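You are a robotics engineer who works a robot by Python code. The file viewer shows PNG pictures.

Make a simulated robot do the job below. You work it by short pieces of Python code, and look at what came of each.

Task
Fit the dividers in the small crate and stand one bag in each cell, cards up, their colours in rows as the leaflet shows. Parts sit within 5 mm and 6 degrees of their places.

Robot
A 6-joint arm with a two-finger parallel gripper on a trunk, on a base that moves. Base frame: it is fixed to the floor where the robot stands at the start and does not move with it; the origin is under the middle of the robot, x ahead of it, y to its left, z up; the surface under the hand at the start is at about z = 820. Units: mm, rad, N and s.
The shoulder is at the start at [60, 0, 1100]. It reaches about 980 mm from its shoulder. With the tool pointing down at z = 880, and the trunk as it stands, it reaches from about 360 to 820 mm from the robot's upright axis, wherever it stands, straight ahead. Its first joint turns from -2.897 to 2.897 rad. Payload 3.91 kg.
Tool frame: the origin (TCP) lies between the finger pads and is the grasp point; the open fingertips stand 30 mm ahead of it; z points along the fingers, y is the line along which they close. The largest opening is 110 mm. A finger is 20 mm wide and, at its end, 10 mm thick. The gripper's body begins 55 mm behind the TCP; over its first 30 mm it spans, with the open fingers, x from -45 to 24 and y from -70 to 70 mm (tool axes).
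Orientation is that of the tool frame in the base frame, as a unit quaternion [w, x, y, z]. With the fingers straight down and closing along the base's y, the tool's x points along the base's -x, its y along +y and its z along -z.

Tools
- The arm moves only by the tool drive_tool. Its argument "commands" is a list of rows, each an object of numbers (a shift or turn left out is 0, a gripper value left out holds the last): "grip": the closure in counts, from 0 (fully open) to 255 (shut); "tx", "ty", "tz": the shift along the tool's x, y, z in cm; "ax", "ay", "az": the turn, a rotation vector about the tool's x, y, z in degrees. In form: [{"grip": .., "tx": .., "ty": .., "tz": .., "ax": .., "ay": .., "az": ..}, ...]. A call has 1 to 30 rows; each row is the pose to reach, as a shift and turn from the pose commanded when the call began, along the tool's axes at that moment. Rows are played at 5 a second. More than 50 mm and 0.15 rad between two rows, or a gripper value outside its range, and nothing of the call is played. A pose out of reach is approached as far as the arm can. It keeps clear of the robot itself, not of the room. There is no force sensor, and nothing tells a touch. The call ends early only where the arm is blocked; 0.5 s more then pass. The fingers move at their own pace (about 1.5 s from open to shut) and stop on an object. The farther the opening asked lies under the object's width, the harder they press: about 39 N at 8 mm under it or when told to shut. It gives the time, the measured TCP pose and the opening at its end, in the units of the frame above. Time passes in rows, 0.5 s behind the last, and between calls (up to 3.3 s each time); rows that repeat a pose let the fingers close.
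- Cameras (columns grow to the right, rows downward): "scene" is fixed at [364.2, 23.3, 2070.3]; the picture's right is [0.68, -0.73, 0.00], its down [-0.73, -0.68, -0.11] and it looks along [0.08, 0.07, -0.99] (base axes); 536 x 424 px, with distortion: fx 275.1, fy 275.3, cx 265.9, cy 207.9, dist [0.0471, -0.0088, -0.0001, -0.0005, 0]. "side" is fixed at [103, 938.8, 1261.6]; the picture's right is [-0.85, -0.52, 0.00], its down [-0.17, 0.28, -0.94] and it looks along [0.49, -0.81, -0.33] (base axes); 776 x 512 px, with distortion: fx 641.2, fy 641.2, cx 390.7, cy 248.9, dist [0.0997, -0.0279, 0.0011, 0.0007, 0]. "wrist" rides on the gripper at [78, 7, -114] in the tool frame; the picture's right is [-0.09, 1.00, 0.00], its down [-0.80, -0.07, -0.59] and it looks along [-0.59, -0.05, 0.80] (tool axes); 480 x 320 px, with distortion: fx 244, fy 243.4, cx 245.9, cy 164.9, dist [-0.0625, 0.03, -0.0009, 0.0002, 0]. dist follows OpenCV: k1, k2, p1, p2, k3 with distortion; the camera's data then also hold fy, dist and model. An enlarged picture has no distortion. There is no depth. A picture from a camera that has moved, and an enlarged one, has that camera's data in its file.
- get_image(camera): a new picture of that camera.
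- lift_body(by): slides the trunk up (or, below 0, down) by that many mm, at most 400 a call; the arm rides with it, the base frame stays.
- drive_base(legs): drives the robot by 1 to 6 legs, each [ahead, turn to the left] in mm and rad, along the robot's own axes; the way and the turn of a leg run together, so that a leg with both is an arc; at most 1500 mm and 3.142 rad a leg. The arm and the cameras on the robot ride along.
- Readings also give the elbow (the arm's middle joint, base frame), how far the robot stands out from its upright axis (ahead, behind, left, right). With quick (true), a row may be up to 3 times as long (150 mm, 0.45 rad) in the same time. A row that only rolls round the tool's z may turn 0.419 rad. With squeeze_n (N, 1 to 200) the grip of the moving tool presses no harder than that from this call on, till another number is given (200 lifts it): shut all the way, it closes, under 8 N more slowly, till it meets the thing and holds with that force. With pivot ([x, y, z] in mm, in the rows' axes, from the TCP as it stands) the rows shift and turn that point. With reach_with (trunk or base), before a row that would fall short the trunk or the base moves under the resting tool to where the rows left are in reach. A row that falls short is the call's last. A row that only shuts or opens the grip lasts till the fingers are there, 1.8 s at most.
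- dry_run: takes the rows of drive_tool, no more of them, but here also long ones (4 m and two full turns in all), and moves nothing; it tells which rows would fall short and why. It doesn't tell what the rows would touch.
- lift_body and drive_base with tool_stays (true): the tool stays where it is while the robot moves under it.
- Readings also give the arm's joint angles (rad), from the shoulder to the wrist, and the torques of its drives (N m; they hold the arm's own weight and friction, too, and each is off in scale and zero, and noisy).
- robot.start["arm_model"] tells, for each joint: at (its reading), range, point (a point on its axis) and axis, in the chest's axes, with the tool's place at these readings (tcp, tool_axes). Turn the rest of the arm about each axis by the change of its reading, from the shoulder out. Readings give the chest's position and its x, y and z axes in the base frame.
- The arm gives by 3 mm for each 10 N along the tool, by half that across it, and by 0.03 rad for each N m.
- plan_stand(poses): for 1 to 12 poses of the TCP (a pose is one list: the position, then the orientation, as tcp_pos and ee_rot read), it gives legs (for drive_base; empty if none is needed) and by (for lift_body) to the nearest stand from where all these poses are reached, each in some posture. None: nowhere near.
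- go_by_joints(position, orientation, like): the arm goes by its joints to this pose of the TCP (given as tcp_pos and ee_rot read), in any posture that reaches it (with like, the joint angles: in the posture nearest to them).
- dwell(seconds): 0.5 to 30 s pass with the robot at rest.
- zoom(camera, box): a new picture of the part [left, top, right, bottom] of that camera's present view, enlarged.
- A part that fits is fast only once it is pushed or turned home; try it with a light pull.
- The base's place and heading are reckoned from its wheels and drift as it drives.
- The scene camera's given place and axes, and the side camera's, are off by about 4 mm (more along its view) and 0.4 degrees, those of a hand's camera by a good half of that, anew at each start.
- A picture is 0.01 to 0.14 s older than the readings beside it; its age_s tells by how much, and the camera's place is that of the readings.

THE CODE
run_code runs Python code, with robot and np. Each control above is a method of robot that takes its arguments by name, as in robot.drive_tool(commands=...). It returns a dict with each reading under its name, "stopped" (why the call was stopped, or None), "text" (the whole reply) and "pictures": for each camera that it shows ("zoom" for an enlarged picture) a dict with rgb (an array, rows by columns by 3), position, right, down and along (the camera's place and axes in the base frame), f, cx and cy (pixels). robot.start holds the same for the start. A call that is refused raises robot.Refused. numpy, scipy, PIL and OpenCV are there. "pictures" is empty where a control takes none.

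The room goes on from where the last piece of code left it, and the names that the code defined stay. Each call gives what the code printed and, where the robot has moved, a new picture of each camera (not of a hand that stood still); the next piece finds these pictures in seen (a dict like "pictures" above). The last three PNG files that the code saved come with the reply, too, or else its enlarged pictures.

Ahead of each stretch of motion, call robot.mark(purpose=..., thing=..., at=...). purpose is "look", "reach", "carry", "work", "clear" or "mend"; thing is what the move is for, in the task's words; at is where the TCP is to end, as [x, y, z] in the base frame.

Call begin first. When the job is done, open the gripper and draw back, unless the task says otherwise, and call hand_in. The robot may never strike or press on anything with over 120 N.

Request:
begin()

```text
The code runs in /workdir/runs/start0.
time: 0.0
tcp_pos: [427.1, 49.2, 1126.0]
ee_rot: [0.0, 0.0, 1.0, -0.001]
opening: 109.9
joint angles: [-0.136, 0.002, 0.0, 2.142, 0.0, 0.998, 0.136]
joint torques: [0.22, -10.25, -0.46, -7.79, -0.01, 0.05, 0.02]
elbow: [99.1, 2.4, 1498.4]
trunk travel left (down, up): [-525.0, 85.0]
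robot x, y, heading: [4.0, 1.1, -0.001]
stands out: [475.0, 260.0, 263.0, 263.0]
chest position: [0.1, -0.3, 1100.3]
chest axes: [[1.0, 0.0, -0.0001], [0.0, 1.0, 0.0], [0.0001, 0.0, 1.0]]
at 0 s; pictures: scene, wrist, side
```

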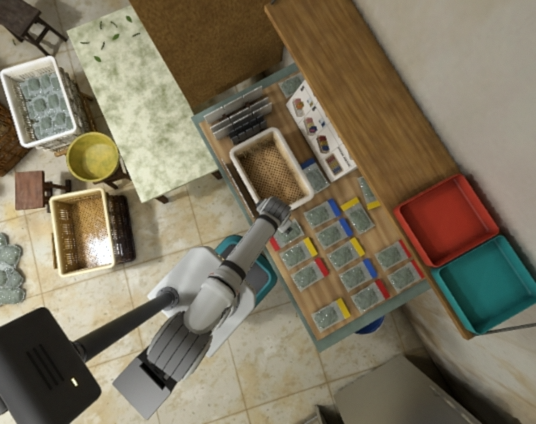

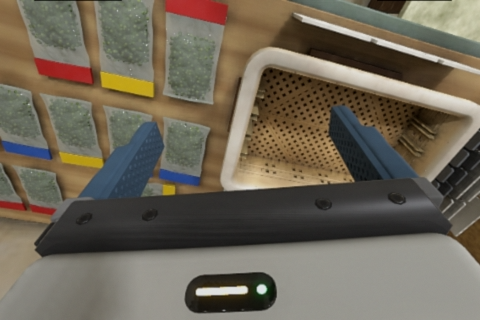

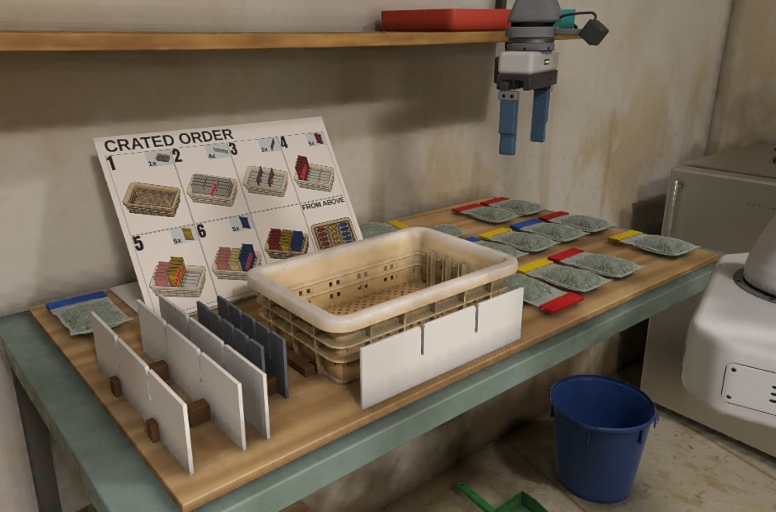

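```python
from PIL import Image
import json
print({k:(v if k!='pictures' else None) for k,v in robot.start.items() if k not in('text',)})
def Z(cam,box,name):
    r=robot.zoom(camera=cam,box=box)
    p=r['pictures']['zoom']
    Image.fromarray(p['rgb']).save(name)
    print(name,p['rgb'].shape,{k:v for k,v in p.items() if k!='rgb'})
    return p
zl=Z('side',[85,110,375,320],'a.png')
zl2=Z('side',[95,130,235,235],'b.png')
zl3=Z('side',[225,120,365,225],'c.png')
```

```text
{'stopped': None, 'time': 0.0, 'tcp_pos': [427.1, 49.2, 1126.0], 'ee_rot': [0.0, 0.0, 1.0, -0.001], 'opening': 109.9, 'joint angles': [-0.136, 0.002, 0.0, 2.142, 0.0, 0.998, 0.136], 'joint torques': [0.22, -10.25, -0.46, -7.79, -0.01, 0.05, 0.02], 'elbow': [99.1, 2.4, 1498.4], 'trunk travel left (down, up)': [-525.0, 85.0], 'robot x, y, heading': [4.0, 1.1, -0.001], 'stands out': [475.0, 260.0, 263.0, 263.0], 'chest position': [0.1, -0.3, 1100.3], 'chest axes': [[1.0, 0.0, -0.0001], [0.0, 1.0, 0.0], [0.0001, 0.0, 1.0]], 'pictures': None, 'arm_model': {'at': [-0.13526, 0.00157, 0.0, 2.14204, 0.0, 0.9978, 0.13526], 'range': [[-2.86234, 2.86234], [-1.46608, 2.05949], [0.0, 0.0], [0.03491, 2.56563], [-2.86234, 2.86234], [-2.00713, 2.00713], [-3.00197, 3.00197]], 'point': [[59.9, 0.0, -159.8], [59.9, 0.0, 0.2], [60.1, 0.0, 120.2], [98.0, 5.1, 400.1], [216.9, 21.3, 367.7], [426.4, 49.8, 231.3], [426.4, 49.8, 161.3]], 'axis': [[0.0001, 0.0, -1.0], [-0.1349, 0.9909, 0.0], [0.0, 0.0, 0.0], [-0.1349, 0.9909, 0.0], [0.8327, 0.1134, -0.542], [-0.1349, 0.9909, 0.0], [0.0001, 0.0, -1.0]], 'slides': [False, False, False, False, False, False, False], 'tcp': [426.4, 49.8, 26.3], 'tool_axes': [[-1.0, 0.0, -0.0001], [0.0, 1.0, 0.0], [0.0001, 0.0, -1.0]]}}
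a.png (513, 776, 3) {'position': array([ 103. ,  938.8, 1261.6]), 'right': array([-0.8546, -0.5193,  0.    ]), 'down': array([-0.1702,  0.2801, -0.9448]), 'along': array([ 0.4907, -0.8074, -0.3278]), 'f': 1571.9, 'cx': 774.5, 'cy': 339.0, 'age_s': 0.1}
b.png (513, 776, 3) {'position': array([ 103. ,  938.8, 1261.6]), 'right': array([-0.8546, -0.5193,  0.    ]), 'down': array([-0.1702,  0.2801, -0.9448]), 'along': array([ 0.4907, -0.8074, -0.3278]), 'f': 3157.1, 'cx': 1483.1, 'cy': 580.9, 'age_s': 0.1}
c.png (513, 776, 3) {'position': array([ 103. ,  938.8, 1261.6]), 'right': array([-0.8546, -0.5193,  0.    ]), 'down': array([-0.1702,  0.2801, -0.9448]), 'along': array([ 0.4907, -0.8074, -0.3278]), 'f': 3144.9, 'cx': 854.6, 'cy': 629.9, 'age_s': 0.1}
at 0 s; pictures: a.png, b.png, c.png
```

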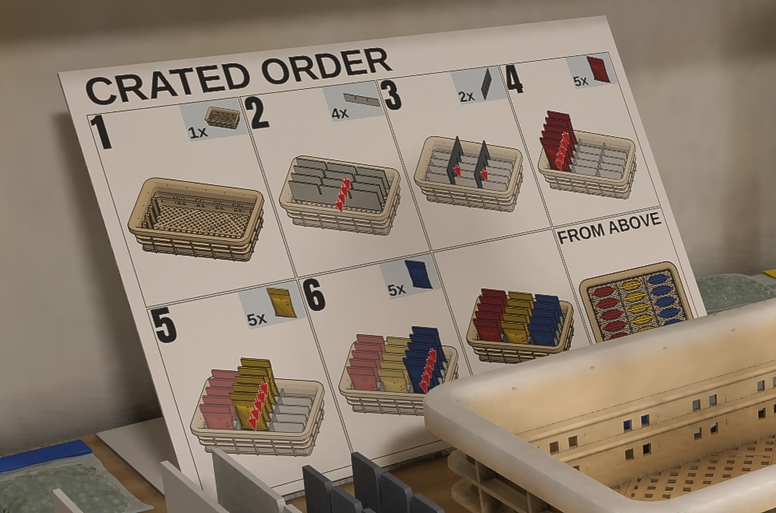

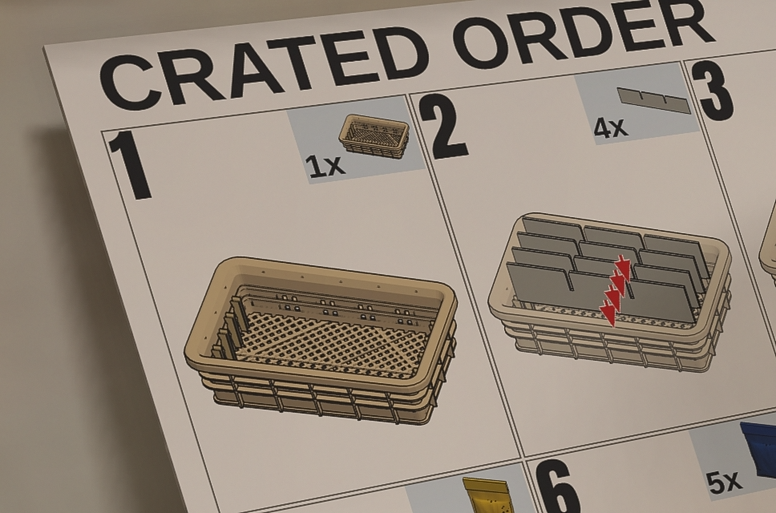

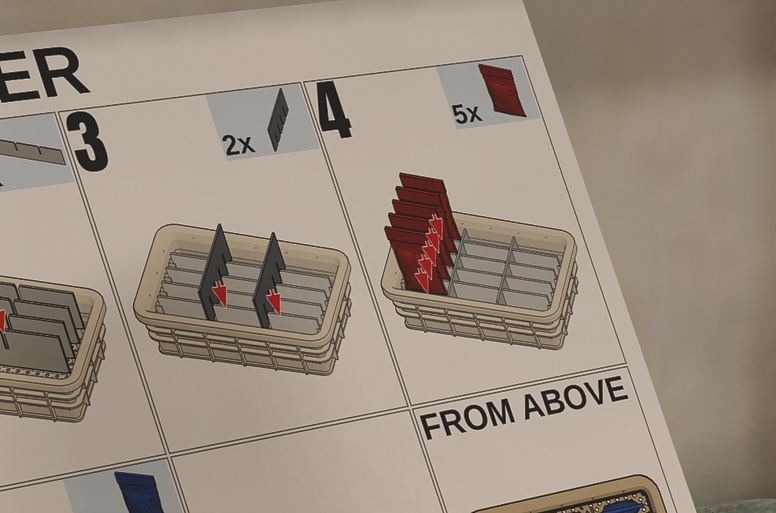

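```python
z1=Z('side',[60,270,330,490],'a.png')
z2=Z('side',[235,200,545,420],'b.png')
z3=Z('side',[430,170,730,330],'c.png')
```

```text
a.png (513, 776, 3) {'position': array([ 103. ,  938.8, 1261.6]), 'right': array([-0.8546, -0.5193,  0.    ]), 'down': array([-0.1702,  0.2801, -0.9448]), 'along': array([ 0.4907, -0.8074, -0.3278]), 'f': 1515.4, 'cx': 840.9, 'cy': -48.4, 'age_s': 0.1}
b.png (513, 776, 3) {'position': array([ 103. ,  938.8, 1261.6]), 'right': array([-0.8546, -0.5193,  0.    ]), 'down': array([-0.1702,  0.2801, -0.9448]), 'along': array([ 0.4907, -0.8074, -0.3278]), 'f': 1504.2, 'cx': 389.7, 'cy': 114.6, 'age_s': 0.1}
c.png (513, 776, 3) {'position': array([ 103. ,  938.8, 1261.6]), 'right': array([-0.8546, -0.5193,  0.    ]), 'down': array([-0.1702,  0.2801, -0.9448]), 'along': array([ 0.4907, -0.8074, -0.3278]), 'f': 1706.4, 'cx': -104.3, 'cy': 253.5, 'age_s': 0.1}
at 0 s; pictures: a.png, b.png, c.png
```

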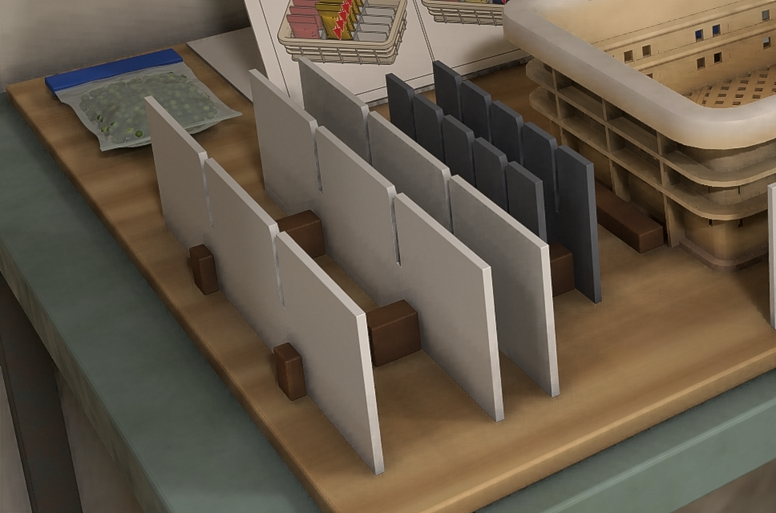

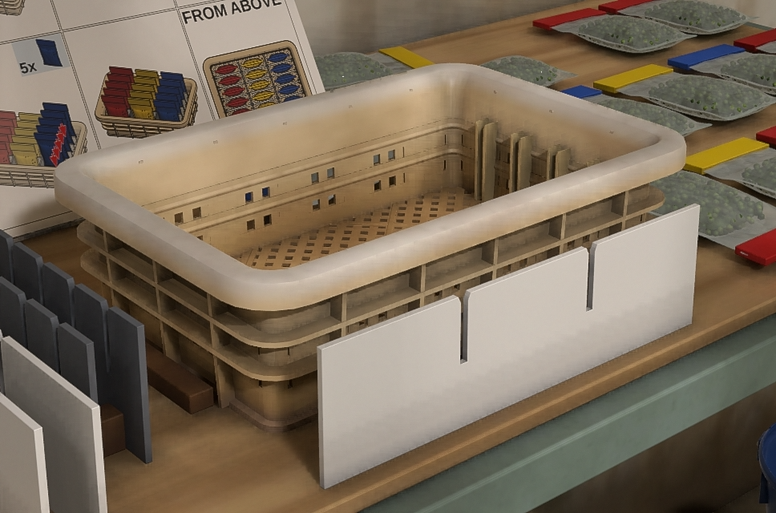

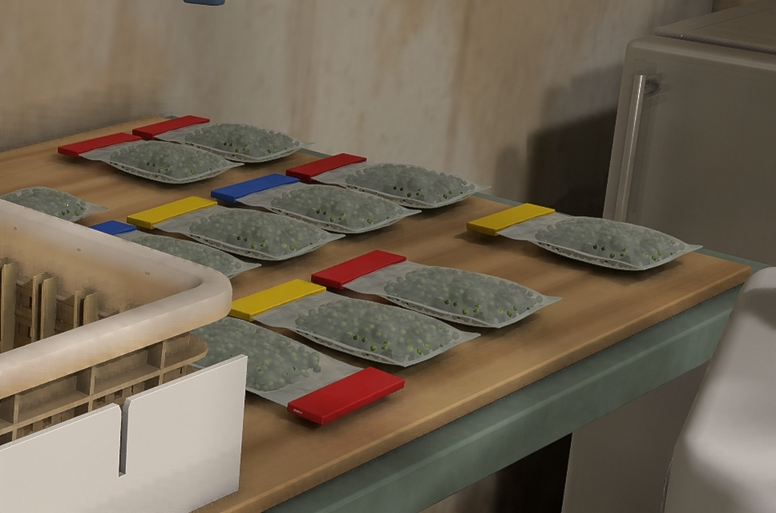

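```python
s1=Z('scene',[180,60,450,360],'a.png')
s2=Z('scene',[195,70,345,220],'b.png')
s3=Z('scene',[265,170,435,340],'c.png')
```

```text
a.png (421, 536, 3) {'position': array([ 364.2,   23.3, 2070.3]), 'right': array([ 0.6793, -0.7338,  0.    ]), 'down': array([-0.7296, -0.6754, -0.1077]), 'along': array([ 0.079 ,  0.0731, -0.9942]), 'f': 391.9, 'cx': 200.0, 'cy': 207.5, 'age_s': 0.078}
b.png (421, 536, 3) {'position': array([ 364.2,   23.3, 2070.3]), 'right': array([ 0.6793, -0.7338,  0.    ]), 'down': array([-0.7296, -0.6754, -0.1077]), 'along': array([ 0.079 ,  0.0731, -0.9942]), 'f': 780.9, 'cx': 256.3, 'cy': 386.7, 'age_s': 0.078}
c.png (421, 536, 3) {'position': array([ 364.2,   23.3, 2070.3]), 'right': array([ 0.6793, -0.7338,  0.    ]), 'down': array([-0.7296, -0.6754, -0.1077]), 'along': array([ 0.079 ,  0.0731, -0.9942]), 'f': 687.5, 'cx': 61.1, 'cy': 94.4, 'age_s': 0.078}
at 0 s; pictures: a.png, b.png, c.png
```

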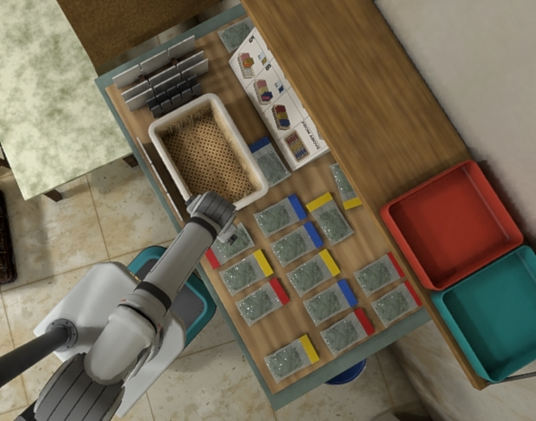

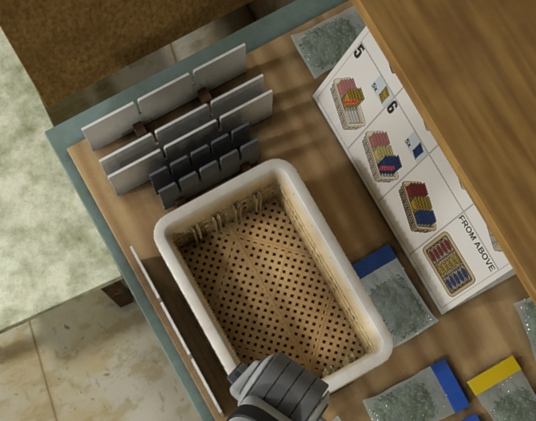

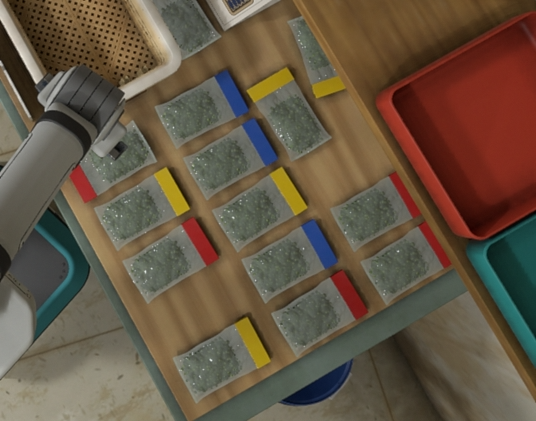

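```python
z4=Z('side',[180,285,310,405],'a.png')
z5=Z('side',[400,220,530,310],'b.png')
z6=Z('side',[260,190,390,280],'c.png')
```

```text
a.png (513, 776, 3) {'position': array([ 103. ,  938.8, 1261.6]), 'right': array([-0.8546, -0.5193,  0.    ]), 'down': array([-0.1702,  0.2801, -0.9448]), 'along': array([ 0.4907, -0.8074, -0.3278]), 'f': 2759.9, 'cx': 1009.3, 'cy': -153.7, 'age_s': 0.1}
b.png (513, 776, 3) {'position': array([ 103. ,  938.8, 1261.6]), 'right': array([-0.8546, -0.5193,  0.    ]), 'down': array([-0.1702,  0.2801, -0.9448]), 'along': array([ 0.4907, -0.8074, -0.3278]), 'f': 3658.2, 'cx': -34.0, 'cy': 164.6, 'age_s': 0.1}
c.png (513, 776, 3) {'position': array([ 103. ,  938.8, 1261.6]), 'right': array([-0.8546, -0.5193,  0.    ]), 'down': array([-0.1702,  0.2801, -0.9448]), 'along': array([ 0.4907, -0.8074, -0.3278]), 'f': 3658.2, 'cx': 761.5, 'cy': 335.8, 'age_s': 0.1}
at 0 s; pictures: a.png, b.png, c.png
```

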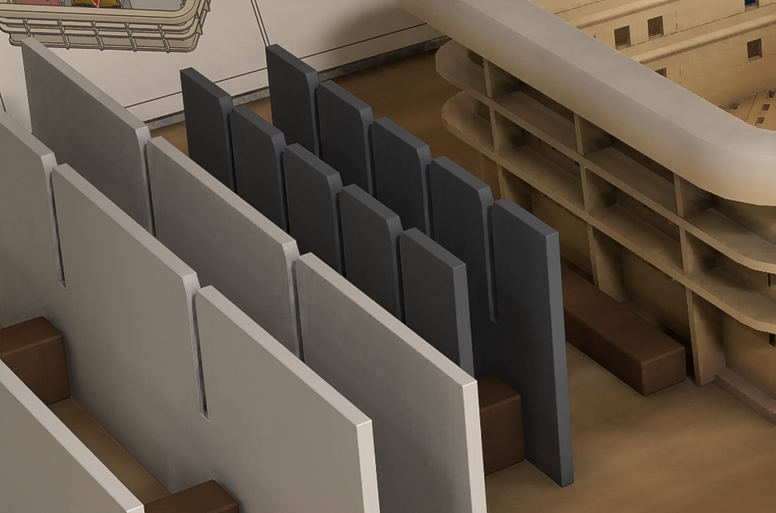

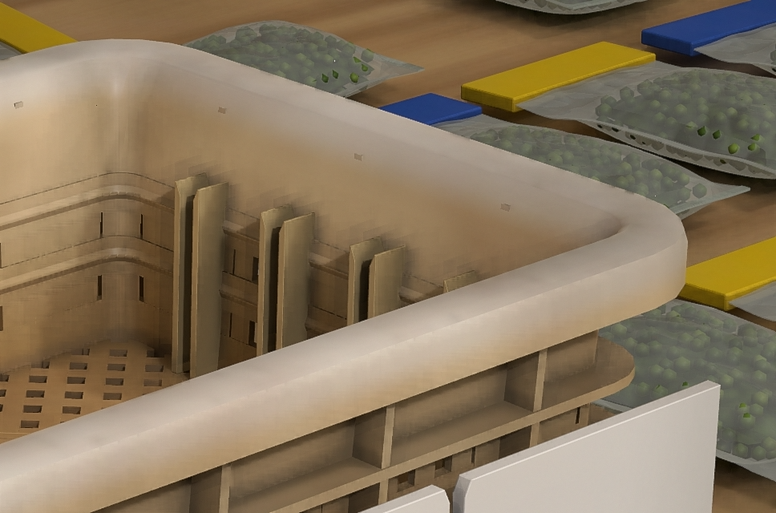

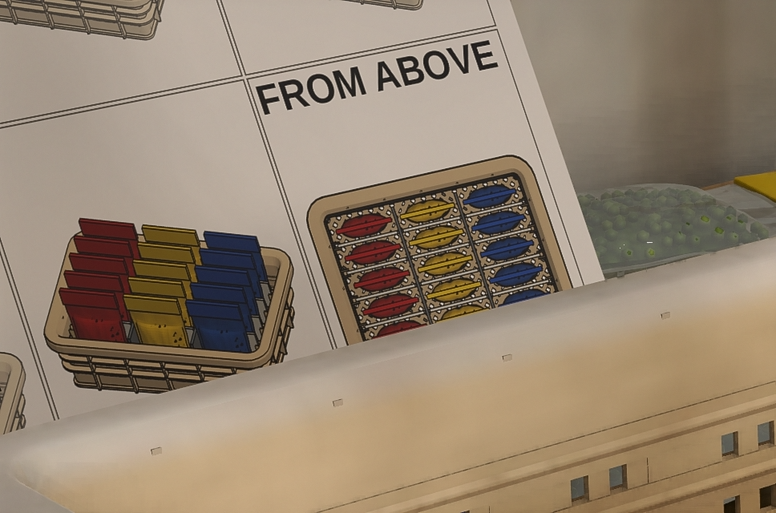

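```python
w1=Z('wrist',[220,0,480,200],'a.png')
w2=Z('wrist',[0,0,240,220],'b.png')
z7=Z('side',[130,210,260,310],'c.png')
print({k:v for k,v in robot.start['pictures']['wrist'].items() if k!='rgb'})
print({k:v for k,v in robot.start['pictures']['scene'].items() if k!='rgb'})
print(robot.start['text'])
```

```text
a.png (320, 480, 3) {'position': array([ 349.2,   56.9, 1241.9]), 'right': array([8.680e-02, 9.962e-01, 5.000e-04]), 'down': array([ 0.8011, -0.0701,  0.5944]), 'along': array([ 0.5922, -0.0512, -0.8041]), 'f': 378.4, 'cx': 84.2, 'cy': 263.2, 'age_s': 0.042}
b.png (320, 480, 3) {'position': array([ 349.2,   56.9, 1241.9]), 'right': array([8.680e-02, 9.962e-01, 5.000e-04]), 'down': array([ 0.8011, -0.0701,  0.5944]), 'along': array([ 0.5922, -0.0512, -0.8041]), 'f': 343.2, 'cx': 358.8, 'cy': 239.2, 'age_s': 0.042}
c.png (513, 776, 3) {'position': array([ 103. ,  938.8, 1261.6]), 'right': array([-0.8546, -0.5193,  0.    ]), 'down': array([-0.1702,  0.2801, -0.9448]), 'along': array([ 0.4907, -0.8074, -0.3278]), 'f': 3306.4, 'cx': 1385.8, 'cy': 199.8, 'age_s': 0.1}
{'position': array([ 349.2,   56.9, 1241.9]), 'right': array([8.680e-02, 9.962e-01, 5.000e-04]), 'down': array([ 0.8011, -0.0701,  0.5944]), 'along': array([ 0.5922, -0.0512, -0.8041]), 'f': 244.0, 'cx': 245.9, 'cy': 164.9, 'fy': 243.4, 'dist': array([-0.0625,  0.03  , -0.0009,  0.0002,  0.    ]), 'model': 'radial', 'age_s': 0.042}
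{'position': array([ 364.2,   23.3, 2070.3]), 'right': array([ 0.6793, -0.7338,  0.    ]), 'down': array([-0.7296, -0.6754, -0.1077]), 'along': array([ 0.079 ,  0.0731, -0.9942]), 'f': 275.1, 'cx': 265.9, 'cy': 207.9, 'fy': 275.3, 'dist': array([ 0.0471, -0.0088, -0.0001, -0.0005,  0.    ]), 'model': 'radial', 'age_s': 0.078}
time: 0.0
tcp_pos: [427.1, 49.2, 1126.0]
ee_rot: [0.0, 0.0, 1.0, -0.001]
opening: 109.9
joint angles: [-0.136, 0.002, 0.0, 2.142, 0.0, 0.998, 0.136]
joint torques: [0.22, -10.25, -0.46, -7.79, -0.01, 0.05, 0.02]
elbow: [99.1, 2.4, 1498.4]
trunk travel left (down, up): [-525.0, 85.0]
robot x, y, heading: [4.0, 1.1, -0.001]
stands out: [475.0, 260.0, 263.0, 263.0]
chest position: [0.1, -0.3, 1100.3]
chest axes: [[1.0, 0.0, -0.0001], [0.0, 1.0, 0.0], [0.0001, 0.0, 1.0]]
at 0 s; pictures: a.png, b.png, c.png
```

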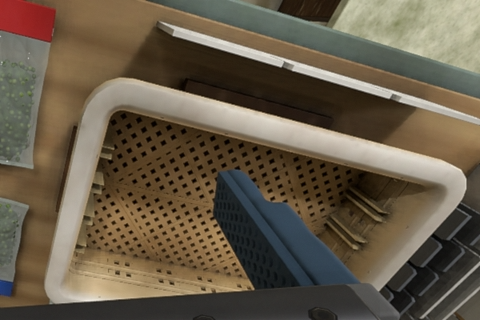

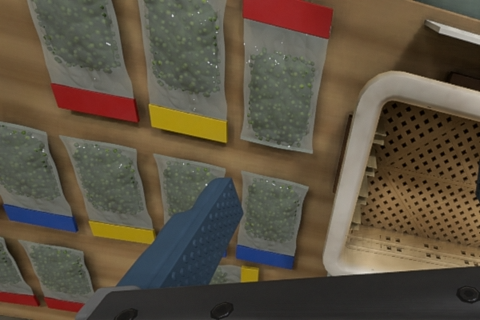

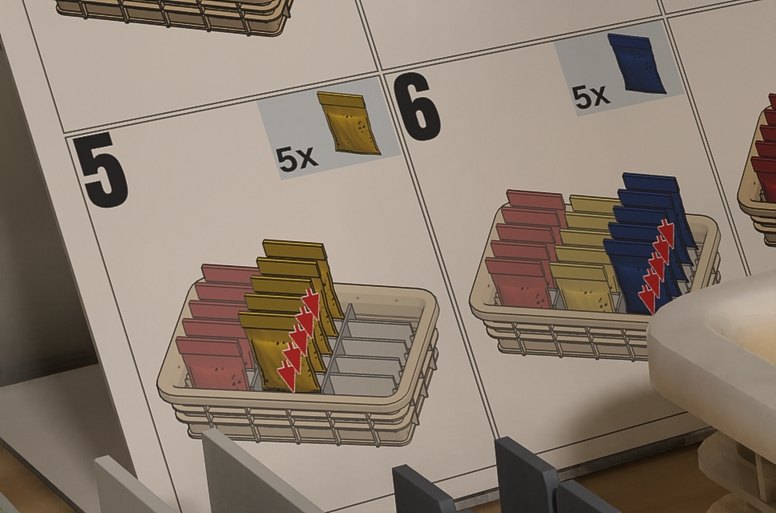

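```python
import cv2
from scipy.spatial.transform import Rotation as Rot
def camR(p): return np.array([p['right'],p['down'],p['along']],float)
def Kd(p):
    K=np.array([[p['f'],0,p['cx']],[0,p.get('fy',p['f']),p['cy']],[0,0,1.]])
    d=np.array(p['dist'],float) if 'dist' in p else np.zeros(5)
    return K,d
def proj(p,X):
    X=np.atleast_2d(np.array(X,float)); K,d=Kd(p)
    c=(X-p['position'])@camR(p).T
    x=c[:,0]/c[:,2]; y=c[:,1]/c[:,2]; r2=x*x+y*y
    k=1+d[0]*r2+d[1]*r2*r2+d[4]*r2**3
    xd=x*k+2*d[2]*x*y+d[3]*(r2+2*x*x); yd=y*k+d[2]*(r2+2*y*y)+2*d[3]*x*y
    return np.stack([K[0,0]*xd+K[0,2],K[1,1]*yd+K[1,2]],1)
def ray(p,uv):
    K,d=Kd(p)
    n=cv2.undistortPoints(np.array(uv,float).reshape(-1,1,2),K,d).reshape(-1,2)
    v=np.c_[n,np.ones(len(n))]@camR(p)
    return v/np.linalg.norm(v,axis=1,keepdims=True)
def onz(p,uv,z):
    v=ray(p,uv); t=(z-p['position'][2])/v[:,2]
    return p['position']+v*t[:,None]
def tri(*obs):
    A=np.zeros((3,3));b=np.zeros(3);L=[]
    for p,uv in obs:
        v=ray(p,uv)[0];M=np.eye(3)-np.outer(v,v);A+=M;b+=M@p['position'];L.append((M,p['position']))
    X=np.linalg.solve(A,b)
    return X,[round(float(np.linalg.norm(M@(X-o))),1) for M,o in L]
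def zoom(cam,box):
    return robot.zoom(camera=cam,box=[float(b) for b in box])['pictures']['zoom']
def tiles(cam,box,w,h):
    T=[]
    for y in np.arange(box[1],box[3],h*0.85):
        for x in np.arange(box[0],box[2],w*0.85):
            T.append(zoom(cam,[x,y,x+w,y+h]))
    return T
def ortho(T,z,x0,x1,y0,y1,s):
    # picture: up = +x, left = +y
    xs=np.arange(x1,x0,-1/s); ys=np.arange(y1,y0,-1/s)
    XX,YY=np.meshgrid(xs,ys,indexing='ij')
    P=np.stack([XX.ravel(),YY.ravel(),np.full(XX.size,z)],1)
    out=np.zeros(XX.shape+(3,),np.float32);W=np.zeros(XX.shape,np.float32)
    for p in T:
        uv=proj(p,P).reshape(XX.shape+(2,)).astype(np.float32)
        h,w=p['rgb'].shape[:2]
        wt=np.clip(np.minimum(np.minimum(uv[...,0],w-1-uv[...,0]),np.minimum(uv[...,1],h-1-uv[...,1])),0,30)
        im=cv2.remap(p['rgb'],uv[...,0],uv[...,1],cv2.INTER_CUBIC)
        out+=im*wt[...,None];W+=wt
    return (out/np.maximum(W,1e-6)[...,None]).clip(0,255).astype(np.uint8)
def grid(im,x1,y1,s,step=50):
    im=im.copy();h,w=im.shape[:2]
    for x in range(int(x1//step*step),int(x1-h/s),-step):
        r=int(round((x1-x)*s));cv2.line(im,(0,r),(8,r),(0,255,255),1);cv2.putText(im,str(x),(10,r+4),0,0.4,(0,255,255),1)
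        for y in range(int(y1//step*step),int(y1-w/s),-step):
            c=int(round((y1-y)*s));cv2.drawMarker(im,(c,r),(0,255,255),cv2.MARKER_CROSS,5,1)
    for y in range(int(y1//step*step),int(y1-w/s),-step):
        c=int(round((y1-y)*s));cv2.putText(im,str(y),(c-12,12),0,0.4,(0,255,255),1)
    return im
def save(im,n): Image.fromarray(im).save(n)
T0=tiles('scene',[185,55,420,340],90,70)
print(len(T0),T0[0]['f'])
im=ortho(T0,820,250,950,-600,700,1.1)
save(grid(im,950,700,1.1),'a.png')
```

```text
20 1652.7
at 0 s; pictures: a.png
```

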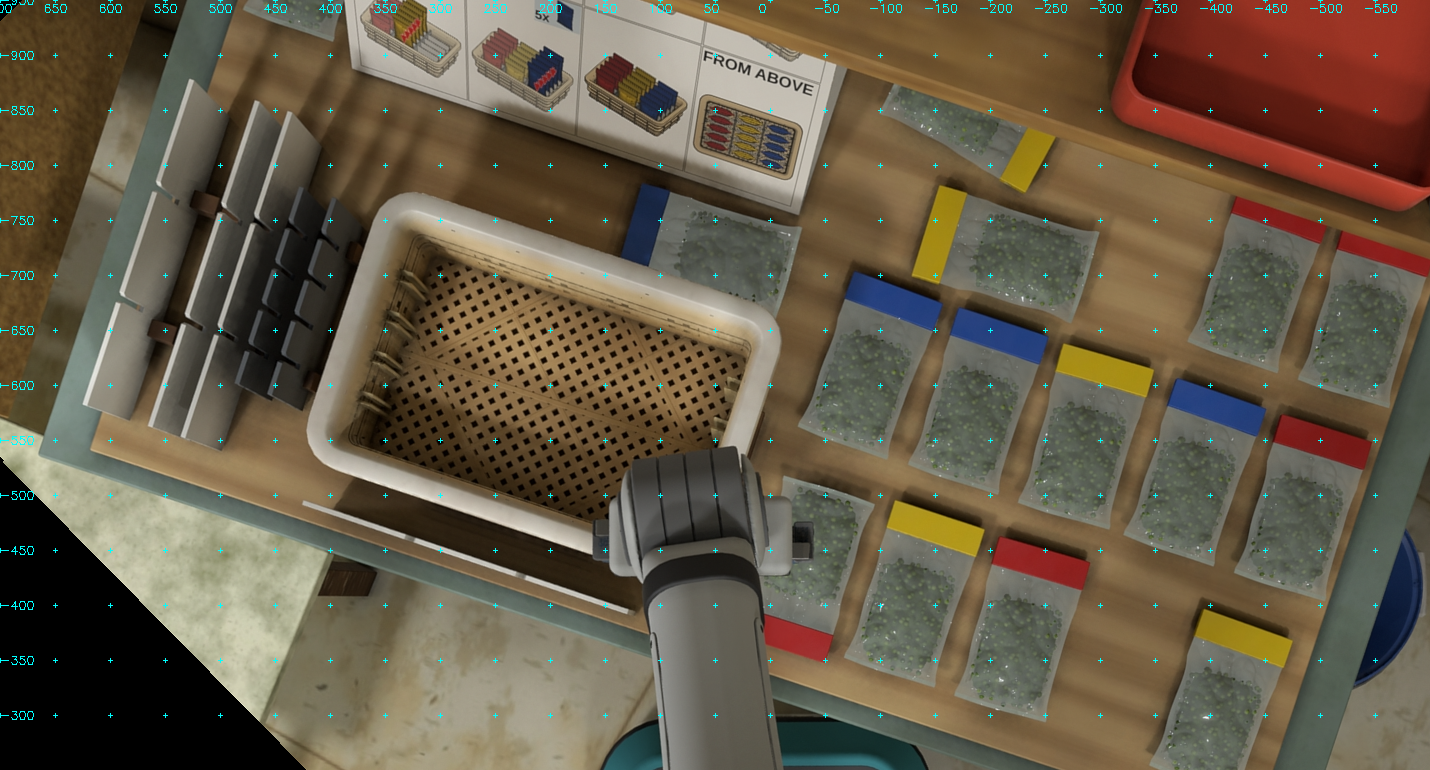

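```python
TH=np.radians(-18.0)
RT=np.array([[np.cos(TH),-np.sin(TH),0],[np.sin(TH),np.cos(TH),0],[0,0,1]])
def W(P): return np.array(P,float)@RT.T     # table frame -> base frame
def Tb(P): return np.array(P,float)@RT      # base frame -> table frame
def orthoT(T,z,x0,x1,y0,y1,s,step=50,g=True):
    T2=[dict(p,position=Tb(p['position']),right=Tb(p['right']),down=Tb(p['down']),along=Tb(p['along'])) for p in T]
    im=ortho(T2,z,x0,x1,y0,y1,s)
    return grid(im,x1,y1,s,step) if g else im
save(orthoT(T0,820,270,950,-400,850,1.15),'a.png')
save(orthoT(T0,900,320,720,480,800,3,20),'b.png')
save(orthoT(T0,880,320,720,130,600,3,20),'c.png')
```

```text
at 0 s; pictures: a.png, b.png, c.png
```

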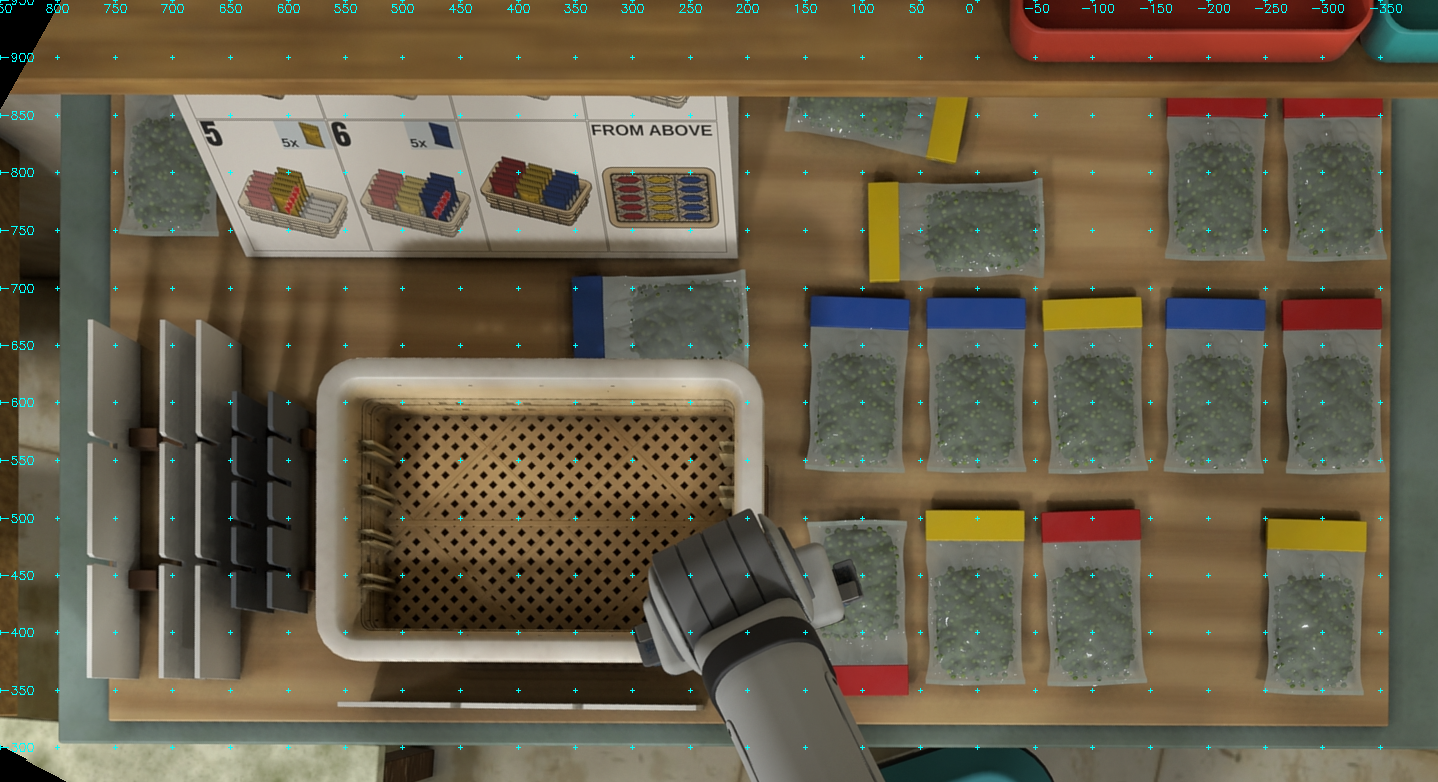

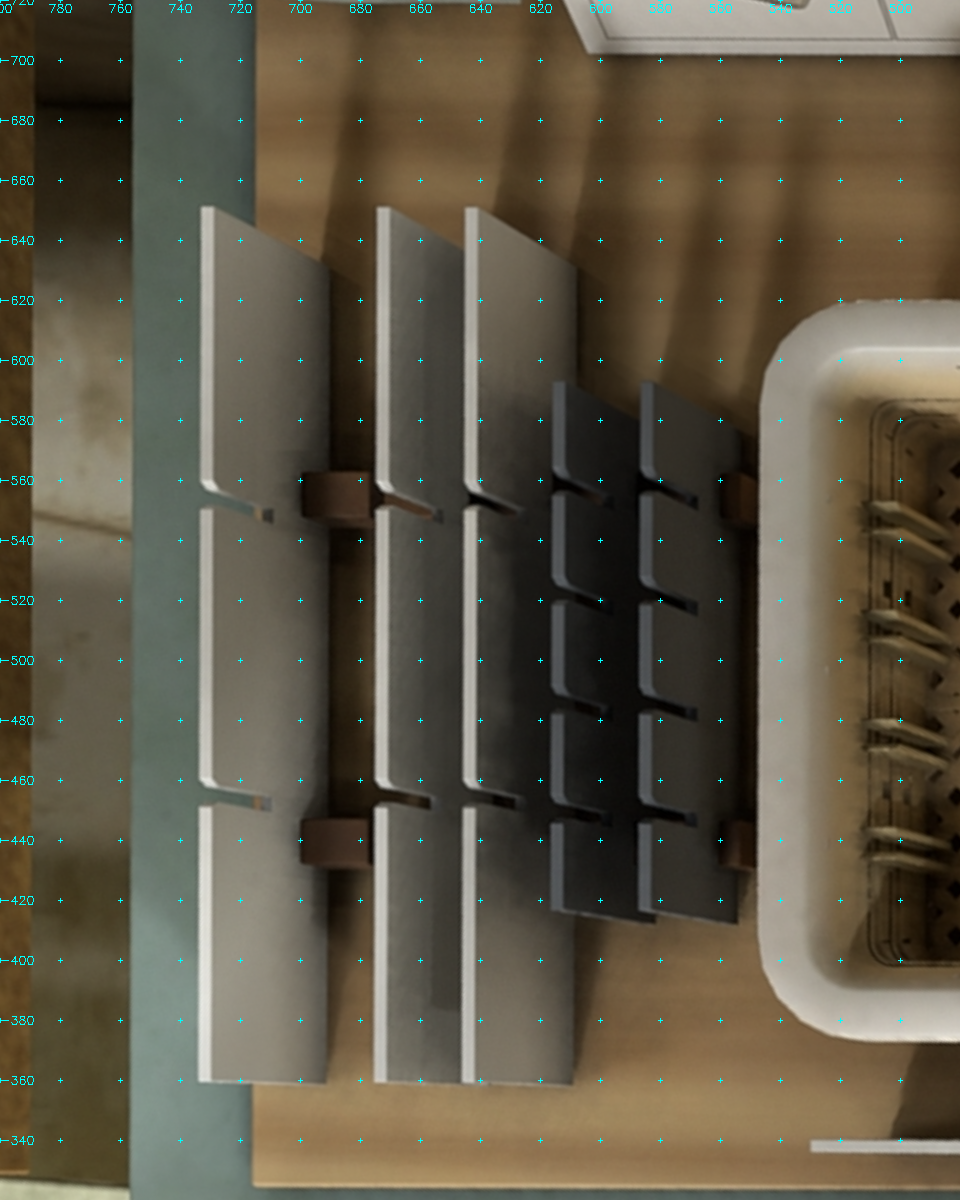

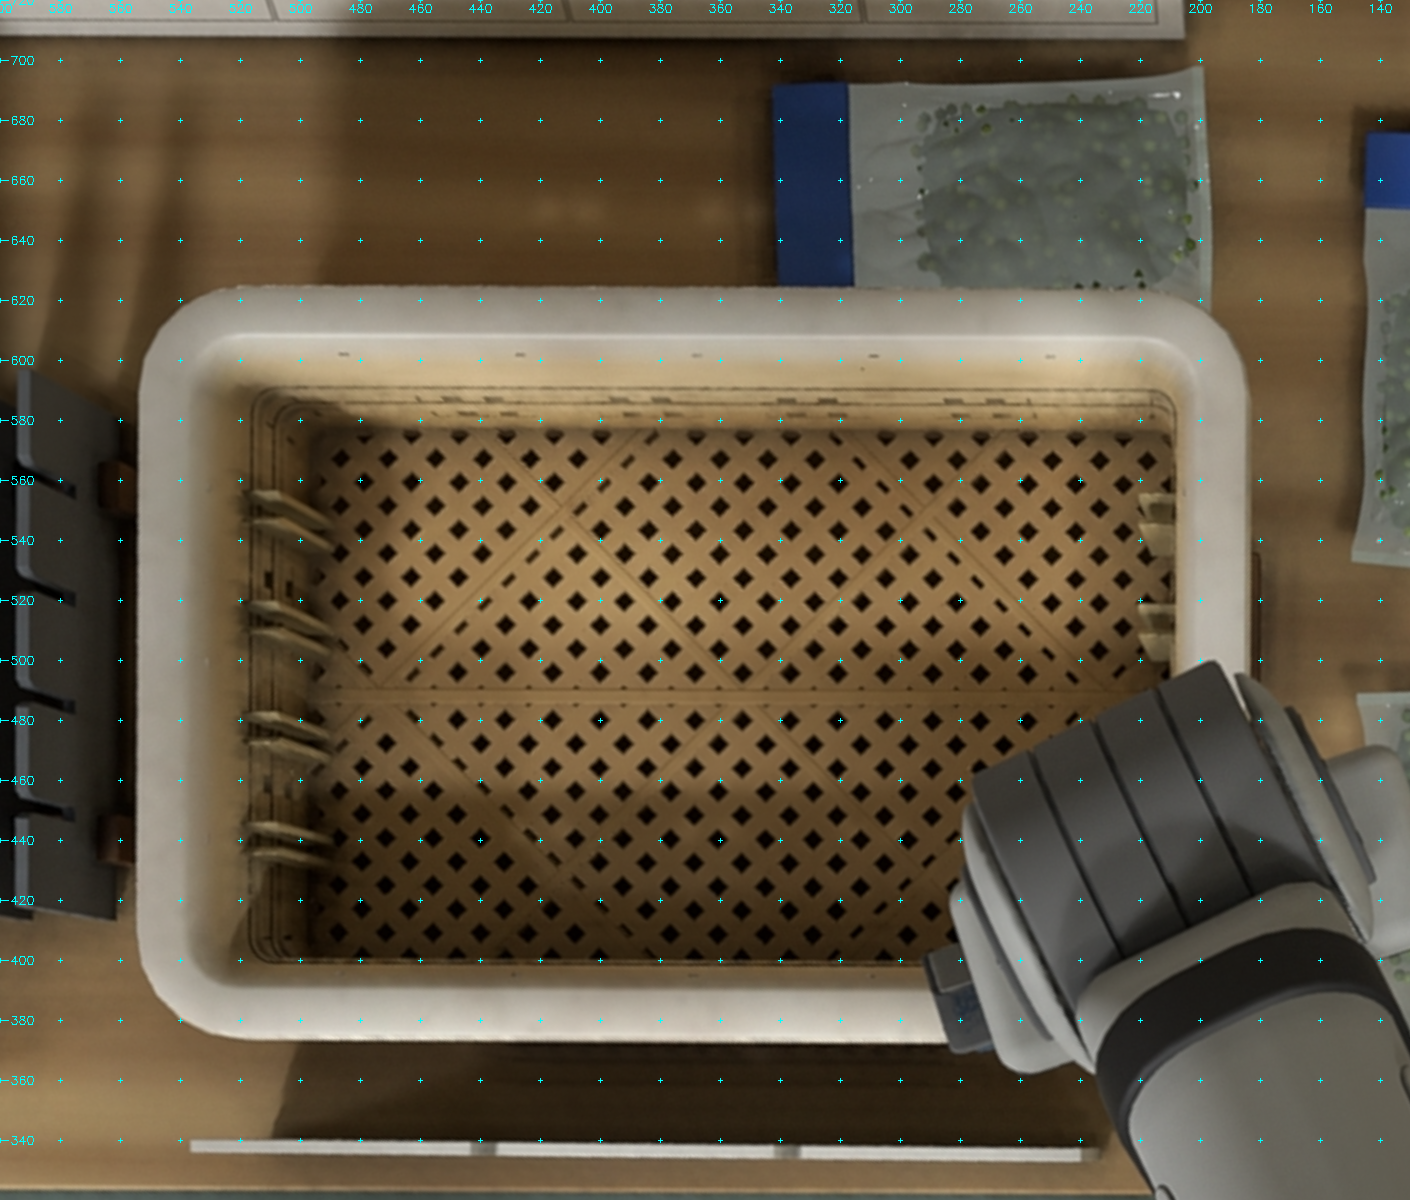

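```python
S0=tiles('side',[30,170,720,490],130,86)
W0=tiles('wrist',[0,0,450,230],80,54)
print(len(S0),len(W0),S0[0]['f'],W0[0]['f'])
def virt(T,X,half,n=360):
    # virtual pinhole view from camera of tiles T looking at base point X; half = half width in mm at X
    p0=T[0];o=p0['position'];a=np.array(X,float)-o;d=np.linalg.norm(a);a/=d
    r=np.cross(p0['down'],a);r/=np.linalg.norm(r);dn=np.cross(a,r)
    f=n/2/half*d
    q=dict(position=o,right=r,down=dn,along=a,f=f,cx=(n-1)/2,cy=(n-1)/2)
    uu,vv=np.meshgrid(np.arange(n),np.arange(n))
    P=o+((uu.ravel()-q['cx'])[:,None]/f*r+(vv.ravel()-q['cy'])[:,None]/f*dn+a)*d
    out=np.zeros((n,n,3),np.float32);Wt=np.zeros((n,n),np.float32)
    for p in T:
        uv=proj(p,P).reshape(n,n,2).astype(np.float32);h,w=p['rgb'].shape[:2]
        wt=np.clip(np.minimum(np.minimum(uv[...,0],w-1-uv[...,0]),np.minimum(uv[...,1],h-1-uv[...,1])),0,30)
        if wt.max()<=0: continue
        out+=cv2.remap(p['rgb'],uv[...,0],uv[...,1],cv2.INTER_CUBIC)*wt[...,None];Wt+=wt
    q['rgb']=(out/np.maximum(Wt,1e-6)[...,None]).clip(0,255).astype(np.uint8)
    return q
def ticks(im,step=40):
    im=im.copy();h,w=im.shape[:2]
    for y in range(0,h,step):
        for x in range(0,w,step): cv2.circle(im,(x,y),1,(0,255,255),-1)
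        cv2.putText(im,str(y),(2,y+4),0,0.3,(0,255,255),1)
    for x in range(step,w,step): cv2.putText(im,str(x),(x-8,10),0,0.3,(0,255,255),1)
    return im
def sheet(rows,name):
    save(np.vstack([np.hstack([ticks(q['rgb']) for q in r]) for r in rows]),name)
pts=[W([338,531,900]),W([336,239,900]),W([359,732,900]),W([416,585,900])]
V=[[virt(T,X,25) for X in pts] for T in (T0,S0,W0)]
sheet(V,'a.png')
```

```text
Traceback (most recent call last):
  File "code8", line 2, in <module>
    S0=tiles('side',[30,170,720,490],130,86)
  File "code6", line 36, in tiles
    T.append(zoom(cam,[x,y,x+w,y+h]))
             ~~~~^^^^^^^^^^^^^^^^^^^
  File "code6", line 31, in zoom
    return robot.zoom(camera=cam,box=[float(b) for b in box])['pictures']['zoom']
           ~~~~~~~~~~^^^^^^^^^^^^^^^^^^^^^^^^^^^^^^^^^^^^^^^^
Refused: 823.0 is not a number from 0 to 776
at 0 s; pictures: 040_zoom.png, 041_zoom.png, 042_zoom.png
```

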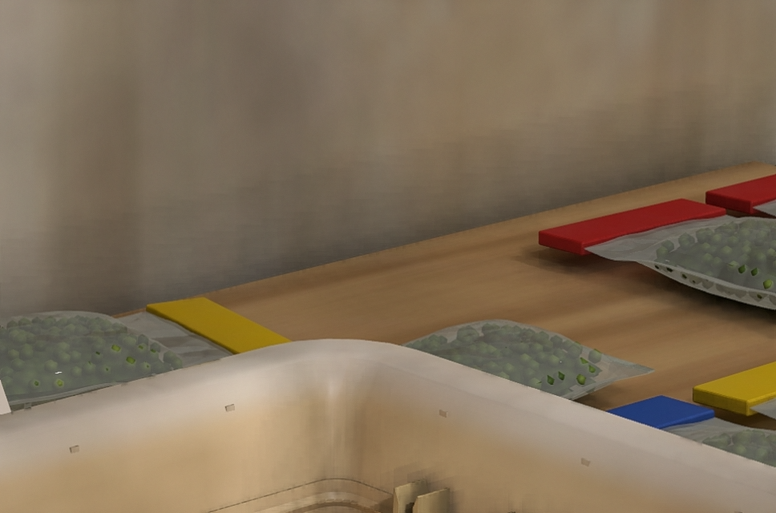

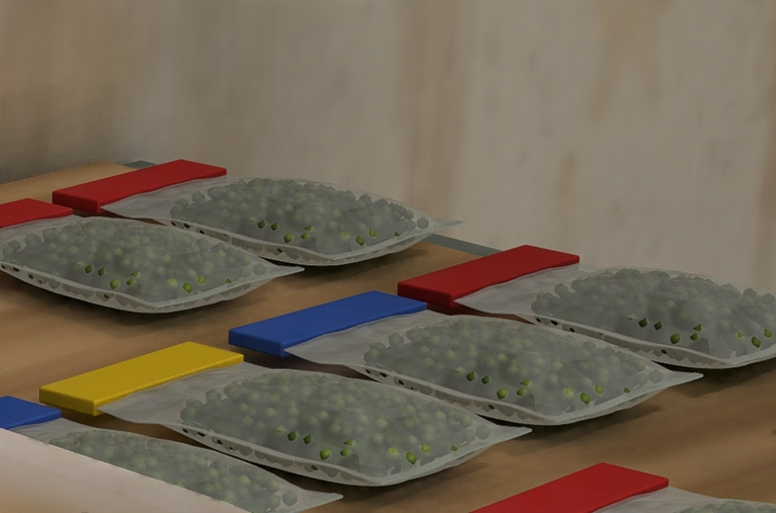

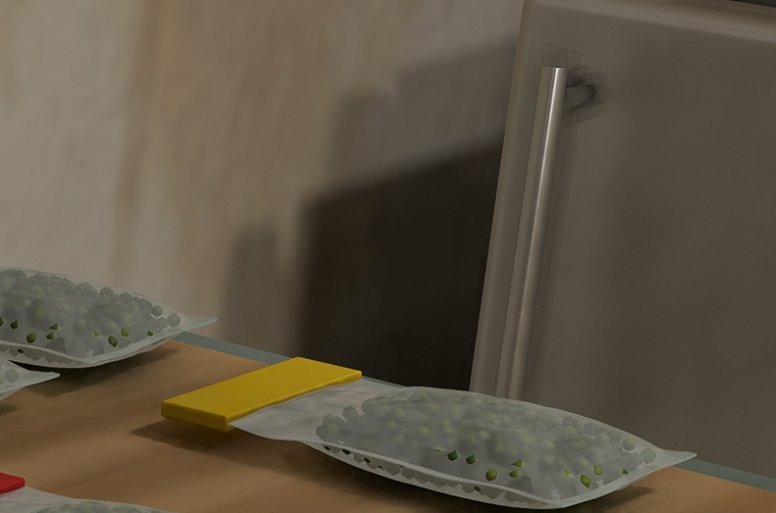

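```python
SZ={'scene':(536,424),'side':(776,512),'wrist':(480,320)}
def tiles(cam,box,w=None,h=None,k=6):
    Wd,Ht=SZ[cam]
    w=w or Wd/k;h=h or Ht/k
    box=[max(0,box[0]),max(0,box[1]),min(Wd,box[2]),min(Ht,box[3])]
    nx=max(1,int(np.ceil((box[2]-box[0]-w)/(0.85*w)))+1);ny=max(1,int(np.ceil((box[3]-box[1]-h)/(0.85*h)))+1)
    T=[]
    for y in np.linspace(box[1],max(box[1],box[3]-h),ny):
        for x in np.linspace(box[0],max(box[0],box[2]-w),nx):
            x=min(x,Wd-w);y=min(y,Ht-h)
            T.append(zoom(cam,[x,y,min(Wd,x+w),min(Ht,y+h)]))
    return T
S0=tiles('side',[0,0,776,512])
W0=tiles('wrist',[0,0,480,250])
print(len(S0),len(W0),S0[0]['f'],W0[0]['f'])
def virt(T,X,half,n=360):
    p0=T[0];o=p0['position'];a=np.array(X,float)-o;d=np.linalg.norm(a);a/=d
    r=np.cross(p0['down'],a);r/=np.linalg.norm(r);dn=np.cross(a,r)
    f=n/2/half*d
    q=dict(position=o,right=r,down=dn,along=a,f=f,cx=(n-1)/2,cy=(n-1)/2)
    uu,vv=np.meshgrid(np.arange(n),np.arange(n))
    P=o+((uu.ravel()-q['cx'])[:,None]/f*r+(vv.ravel()-q['cy'])[:,None]/f*dn+a)*d
    out=np.zeros((n,n,3),np.float32);Wt=np.zeros((n,n),np.float32)
    cs=P[[0,n-1,n*n-n,n*n-1]]
    for p in T:
        h,w=p['rgb'].shape[:2];c=proj(p,cs)
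        if 'dist' not in p and (c[:,0].max()<0 or c[:,0].min()>w or c[:,1].max()<0 or c[:,1].min()>h): continue
        uv=proj(p,P).reshape(n,n,2).astype(np.float32)
        wt=np.clip(np.minimum(np.minimum(uv[...,0],w-1-uv[...,0]),np.minimum(uv[...,1],h-1-uv[...,1])),0,30)
        out+=cv2.remap(p['rgb'],uv[...,0],uv[...,1],cv2.INTER_CUBIC)*wt[...,None];Wt+=wt
    q['rgb']=(out/np.maximum(Wt,1e-6)[...,None]).clip(0,255).astype(np.uint8)
    return q
def ticks(im,step=40):
    im=im.copy();h,w=im.shape[:2]
    for y in range(0,h,step):
        for x in range(0,w,step): cv2.circle(im,(x,y),1,(0,255,255),-1)
        cv2.putText(im,str(y),(2,y+4),0,0.3,(0,255,255),1)
    for x in range(step,w,step): cv2.putText(im,str(x),(x-8,10),0,0.3,(0,255,255),1)
    return im
def sheet(rows,name):
    save(np.vstack([np.hstack([ticks(q['rgb']) for q in r]) for r in rows]),name)
pts=[W([338,531,900]),W([336,239,900]),W([359,732,900]),W([416,585,900])]
V=[[virt(T,X,25) for X in pts] for T in (T0,S0,W0)]
sheet(V,'a.png')
```

```text
49 42 3897.2 1415.2
at 0 s; pictures: a.png
```

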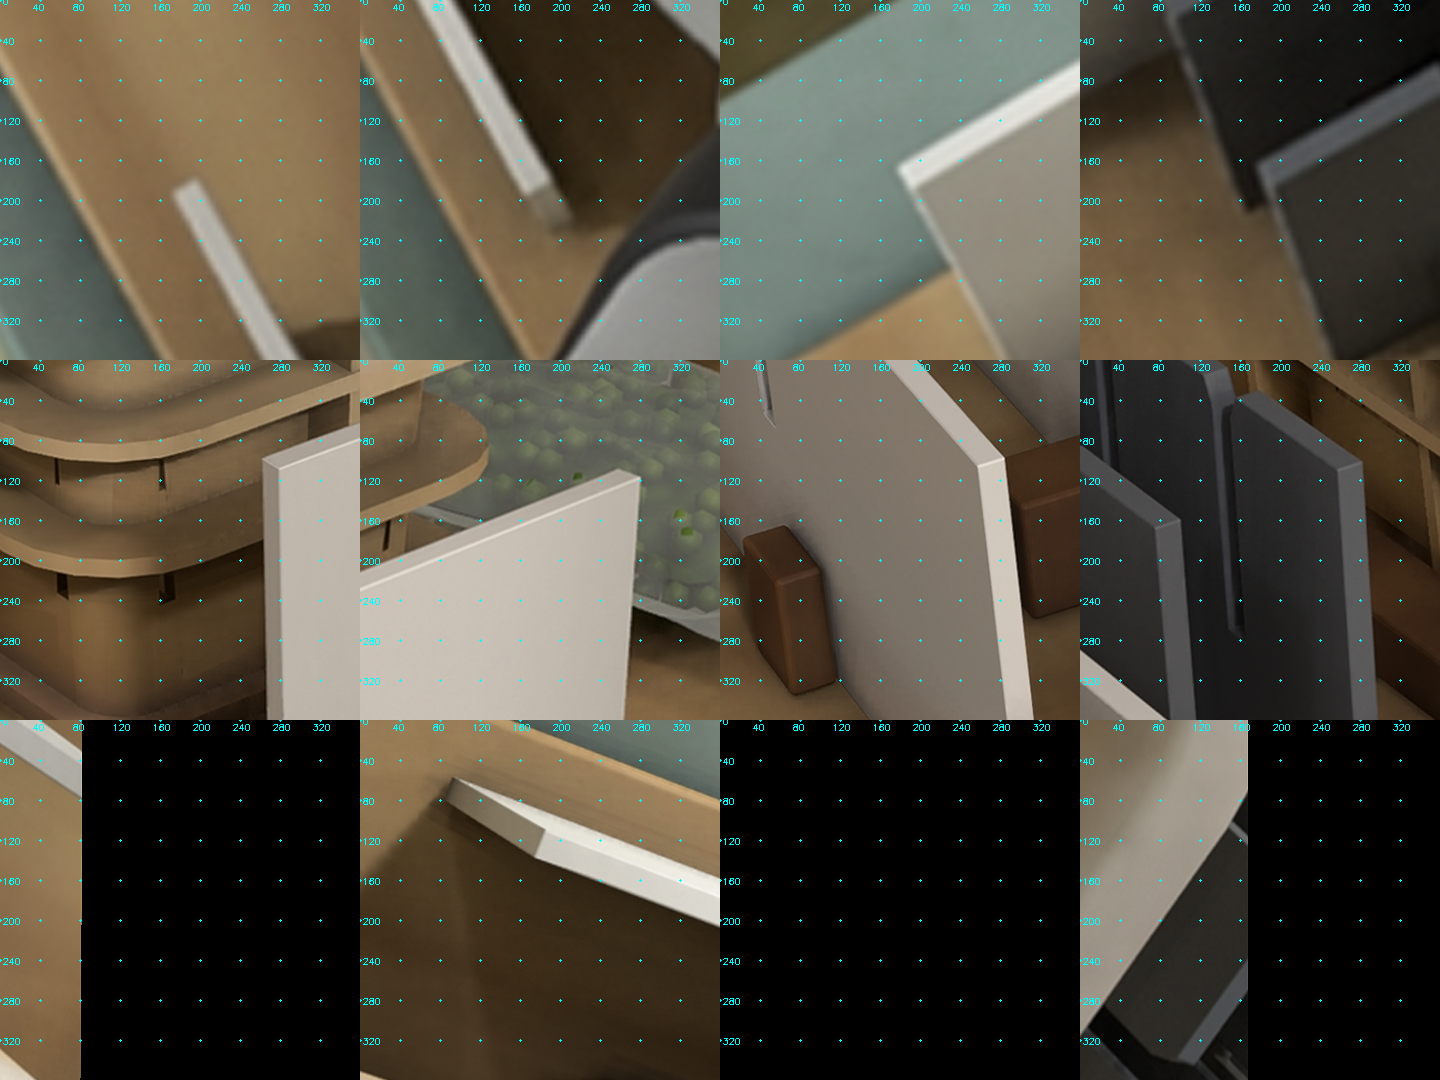

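```python
OBS=[]  # (point name, camera key, view dict, uv)
def add(name,key,q,uv): OBS.append((name,key,{k:v for k,v in q.items() if k!='rgb'},np.array(uv,float)))
add('fL','scene',V[0][0],(185,186));add('fL','side',V[1][0],(271,103.5))
add('fR','scene',V[0][1],(176,189));add('fR','side',V[1][1],(269,113));add('fR','w0',V[2][1],(180.5,123))
add('l0n','scene',V[0][2],(185,177));add('l0n','side',V[1][2],(271,101.5))
add('c1n','scene',V[0][3],(185,174));add('c1n','side',V[1][3],(269.5,105.5))
def Rq(q): return Rot.from_quat([q[1],q[2],q[3],q[0]]).as_matrix()
st=robot.start
R0=Rq(st['ee_rot']);P0=np.array(st['tcp_pos'])
F=[[virt(T,P0+R0@np.array([0,s*60,15]),30,480) for s in (-1,1)] for T in (S0,W0)]
for r in F:
    for q,s in zip(r,(-1,1)):
        for x in(-10,10):
            for y in(55,65):
                u=proj(q,P0+R0@np.array([x,s*y,30]))[0];cv2.circle(q['rgb'],(int(round(u[0])),int(round(u[1]))),2,(255,0,0),-1)
sheet(F,'a.png')
pts=[W([495,0,840]),W([495,-100,840]),W([362,100,840]),W([675,-100,840])]
V2=[[virt(T,X,55) for X in pts] for T in (T0,S0,W0)]
sheet(V2,'b.png')
hb=virt(S0,P0+R0@np.array([20,0,-70]),130,900);save(ticks(hb['rgb']),'c.png')
```

```text
at 0 s; pictures: a.png, b.png, c.png
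```

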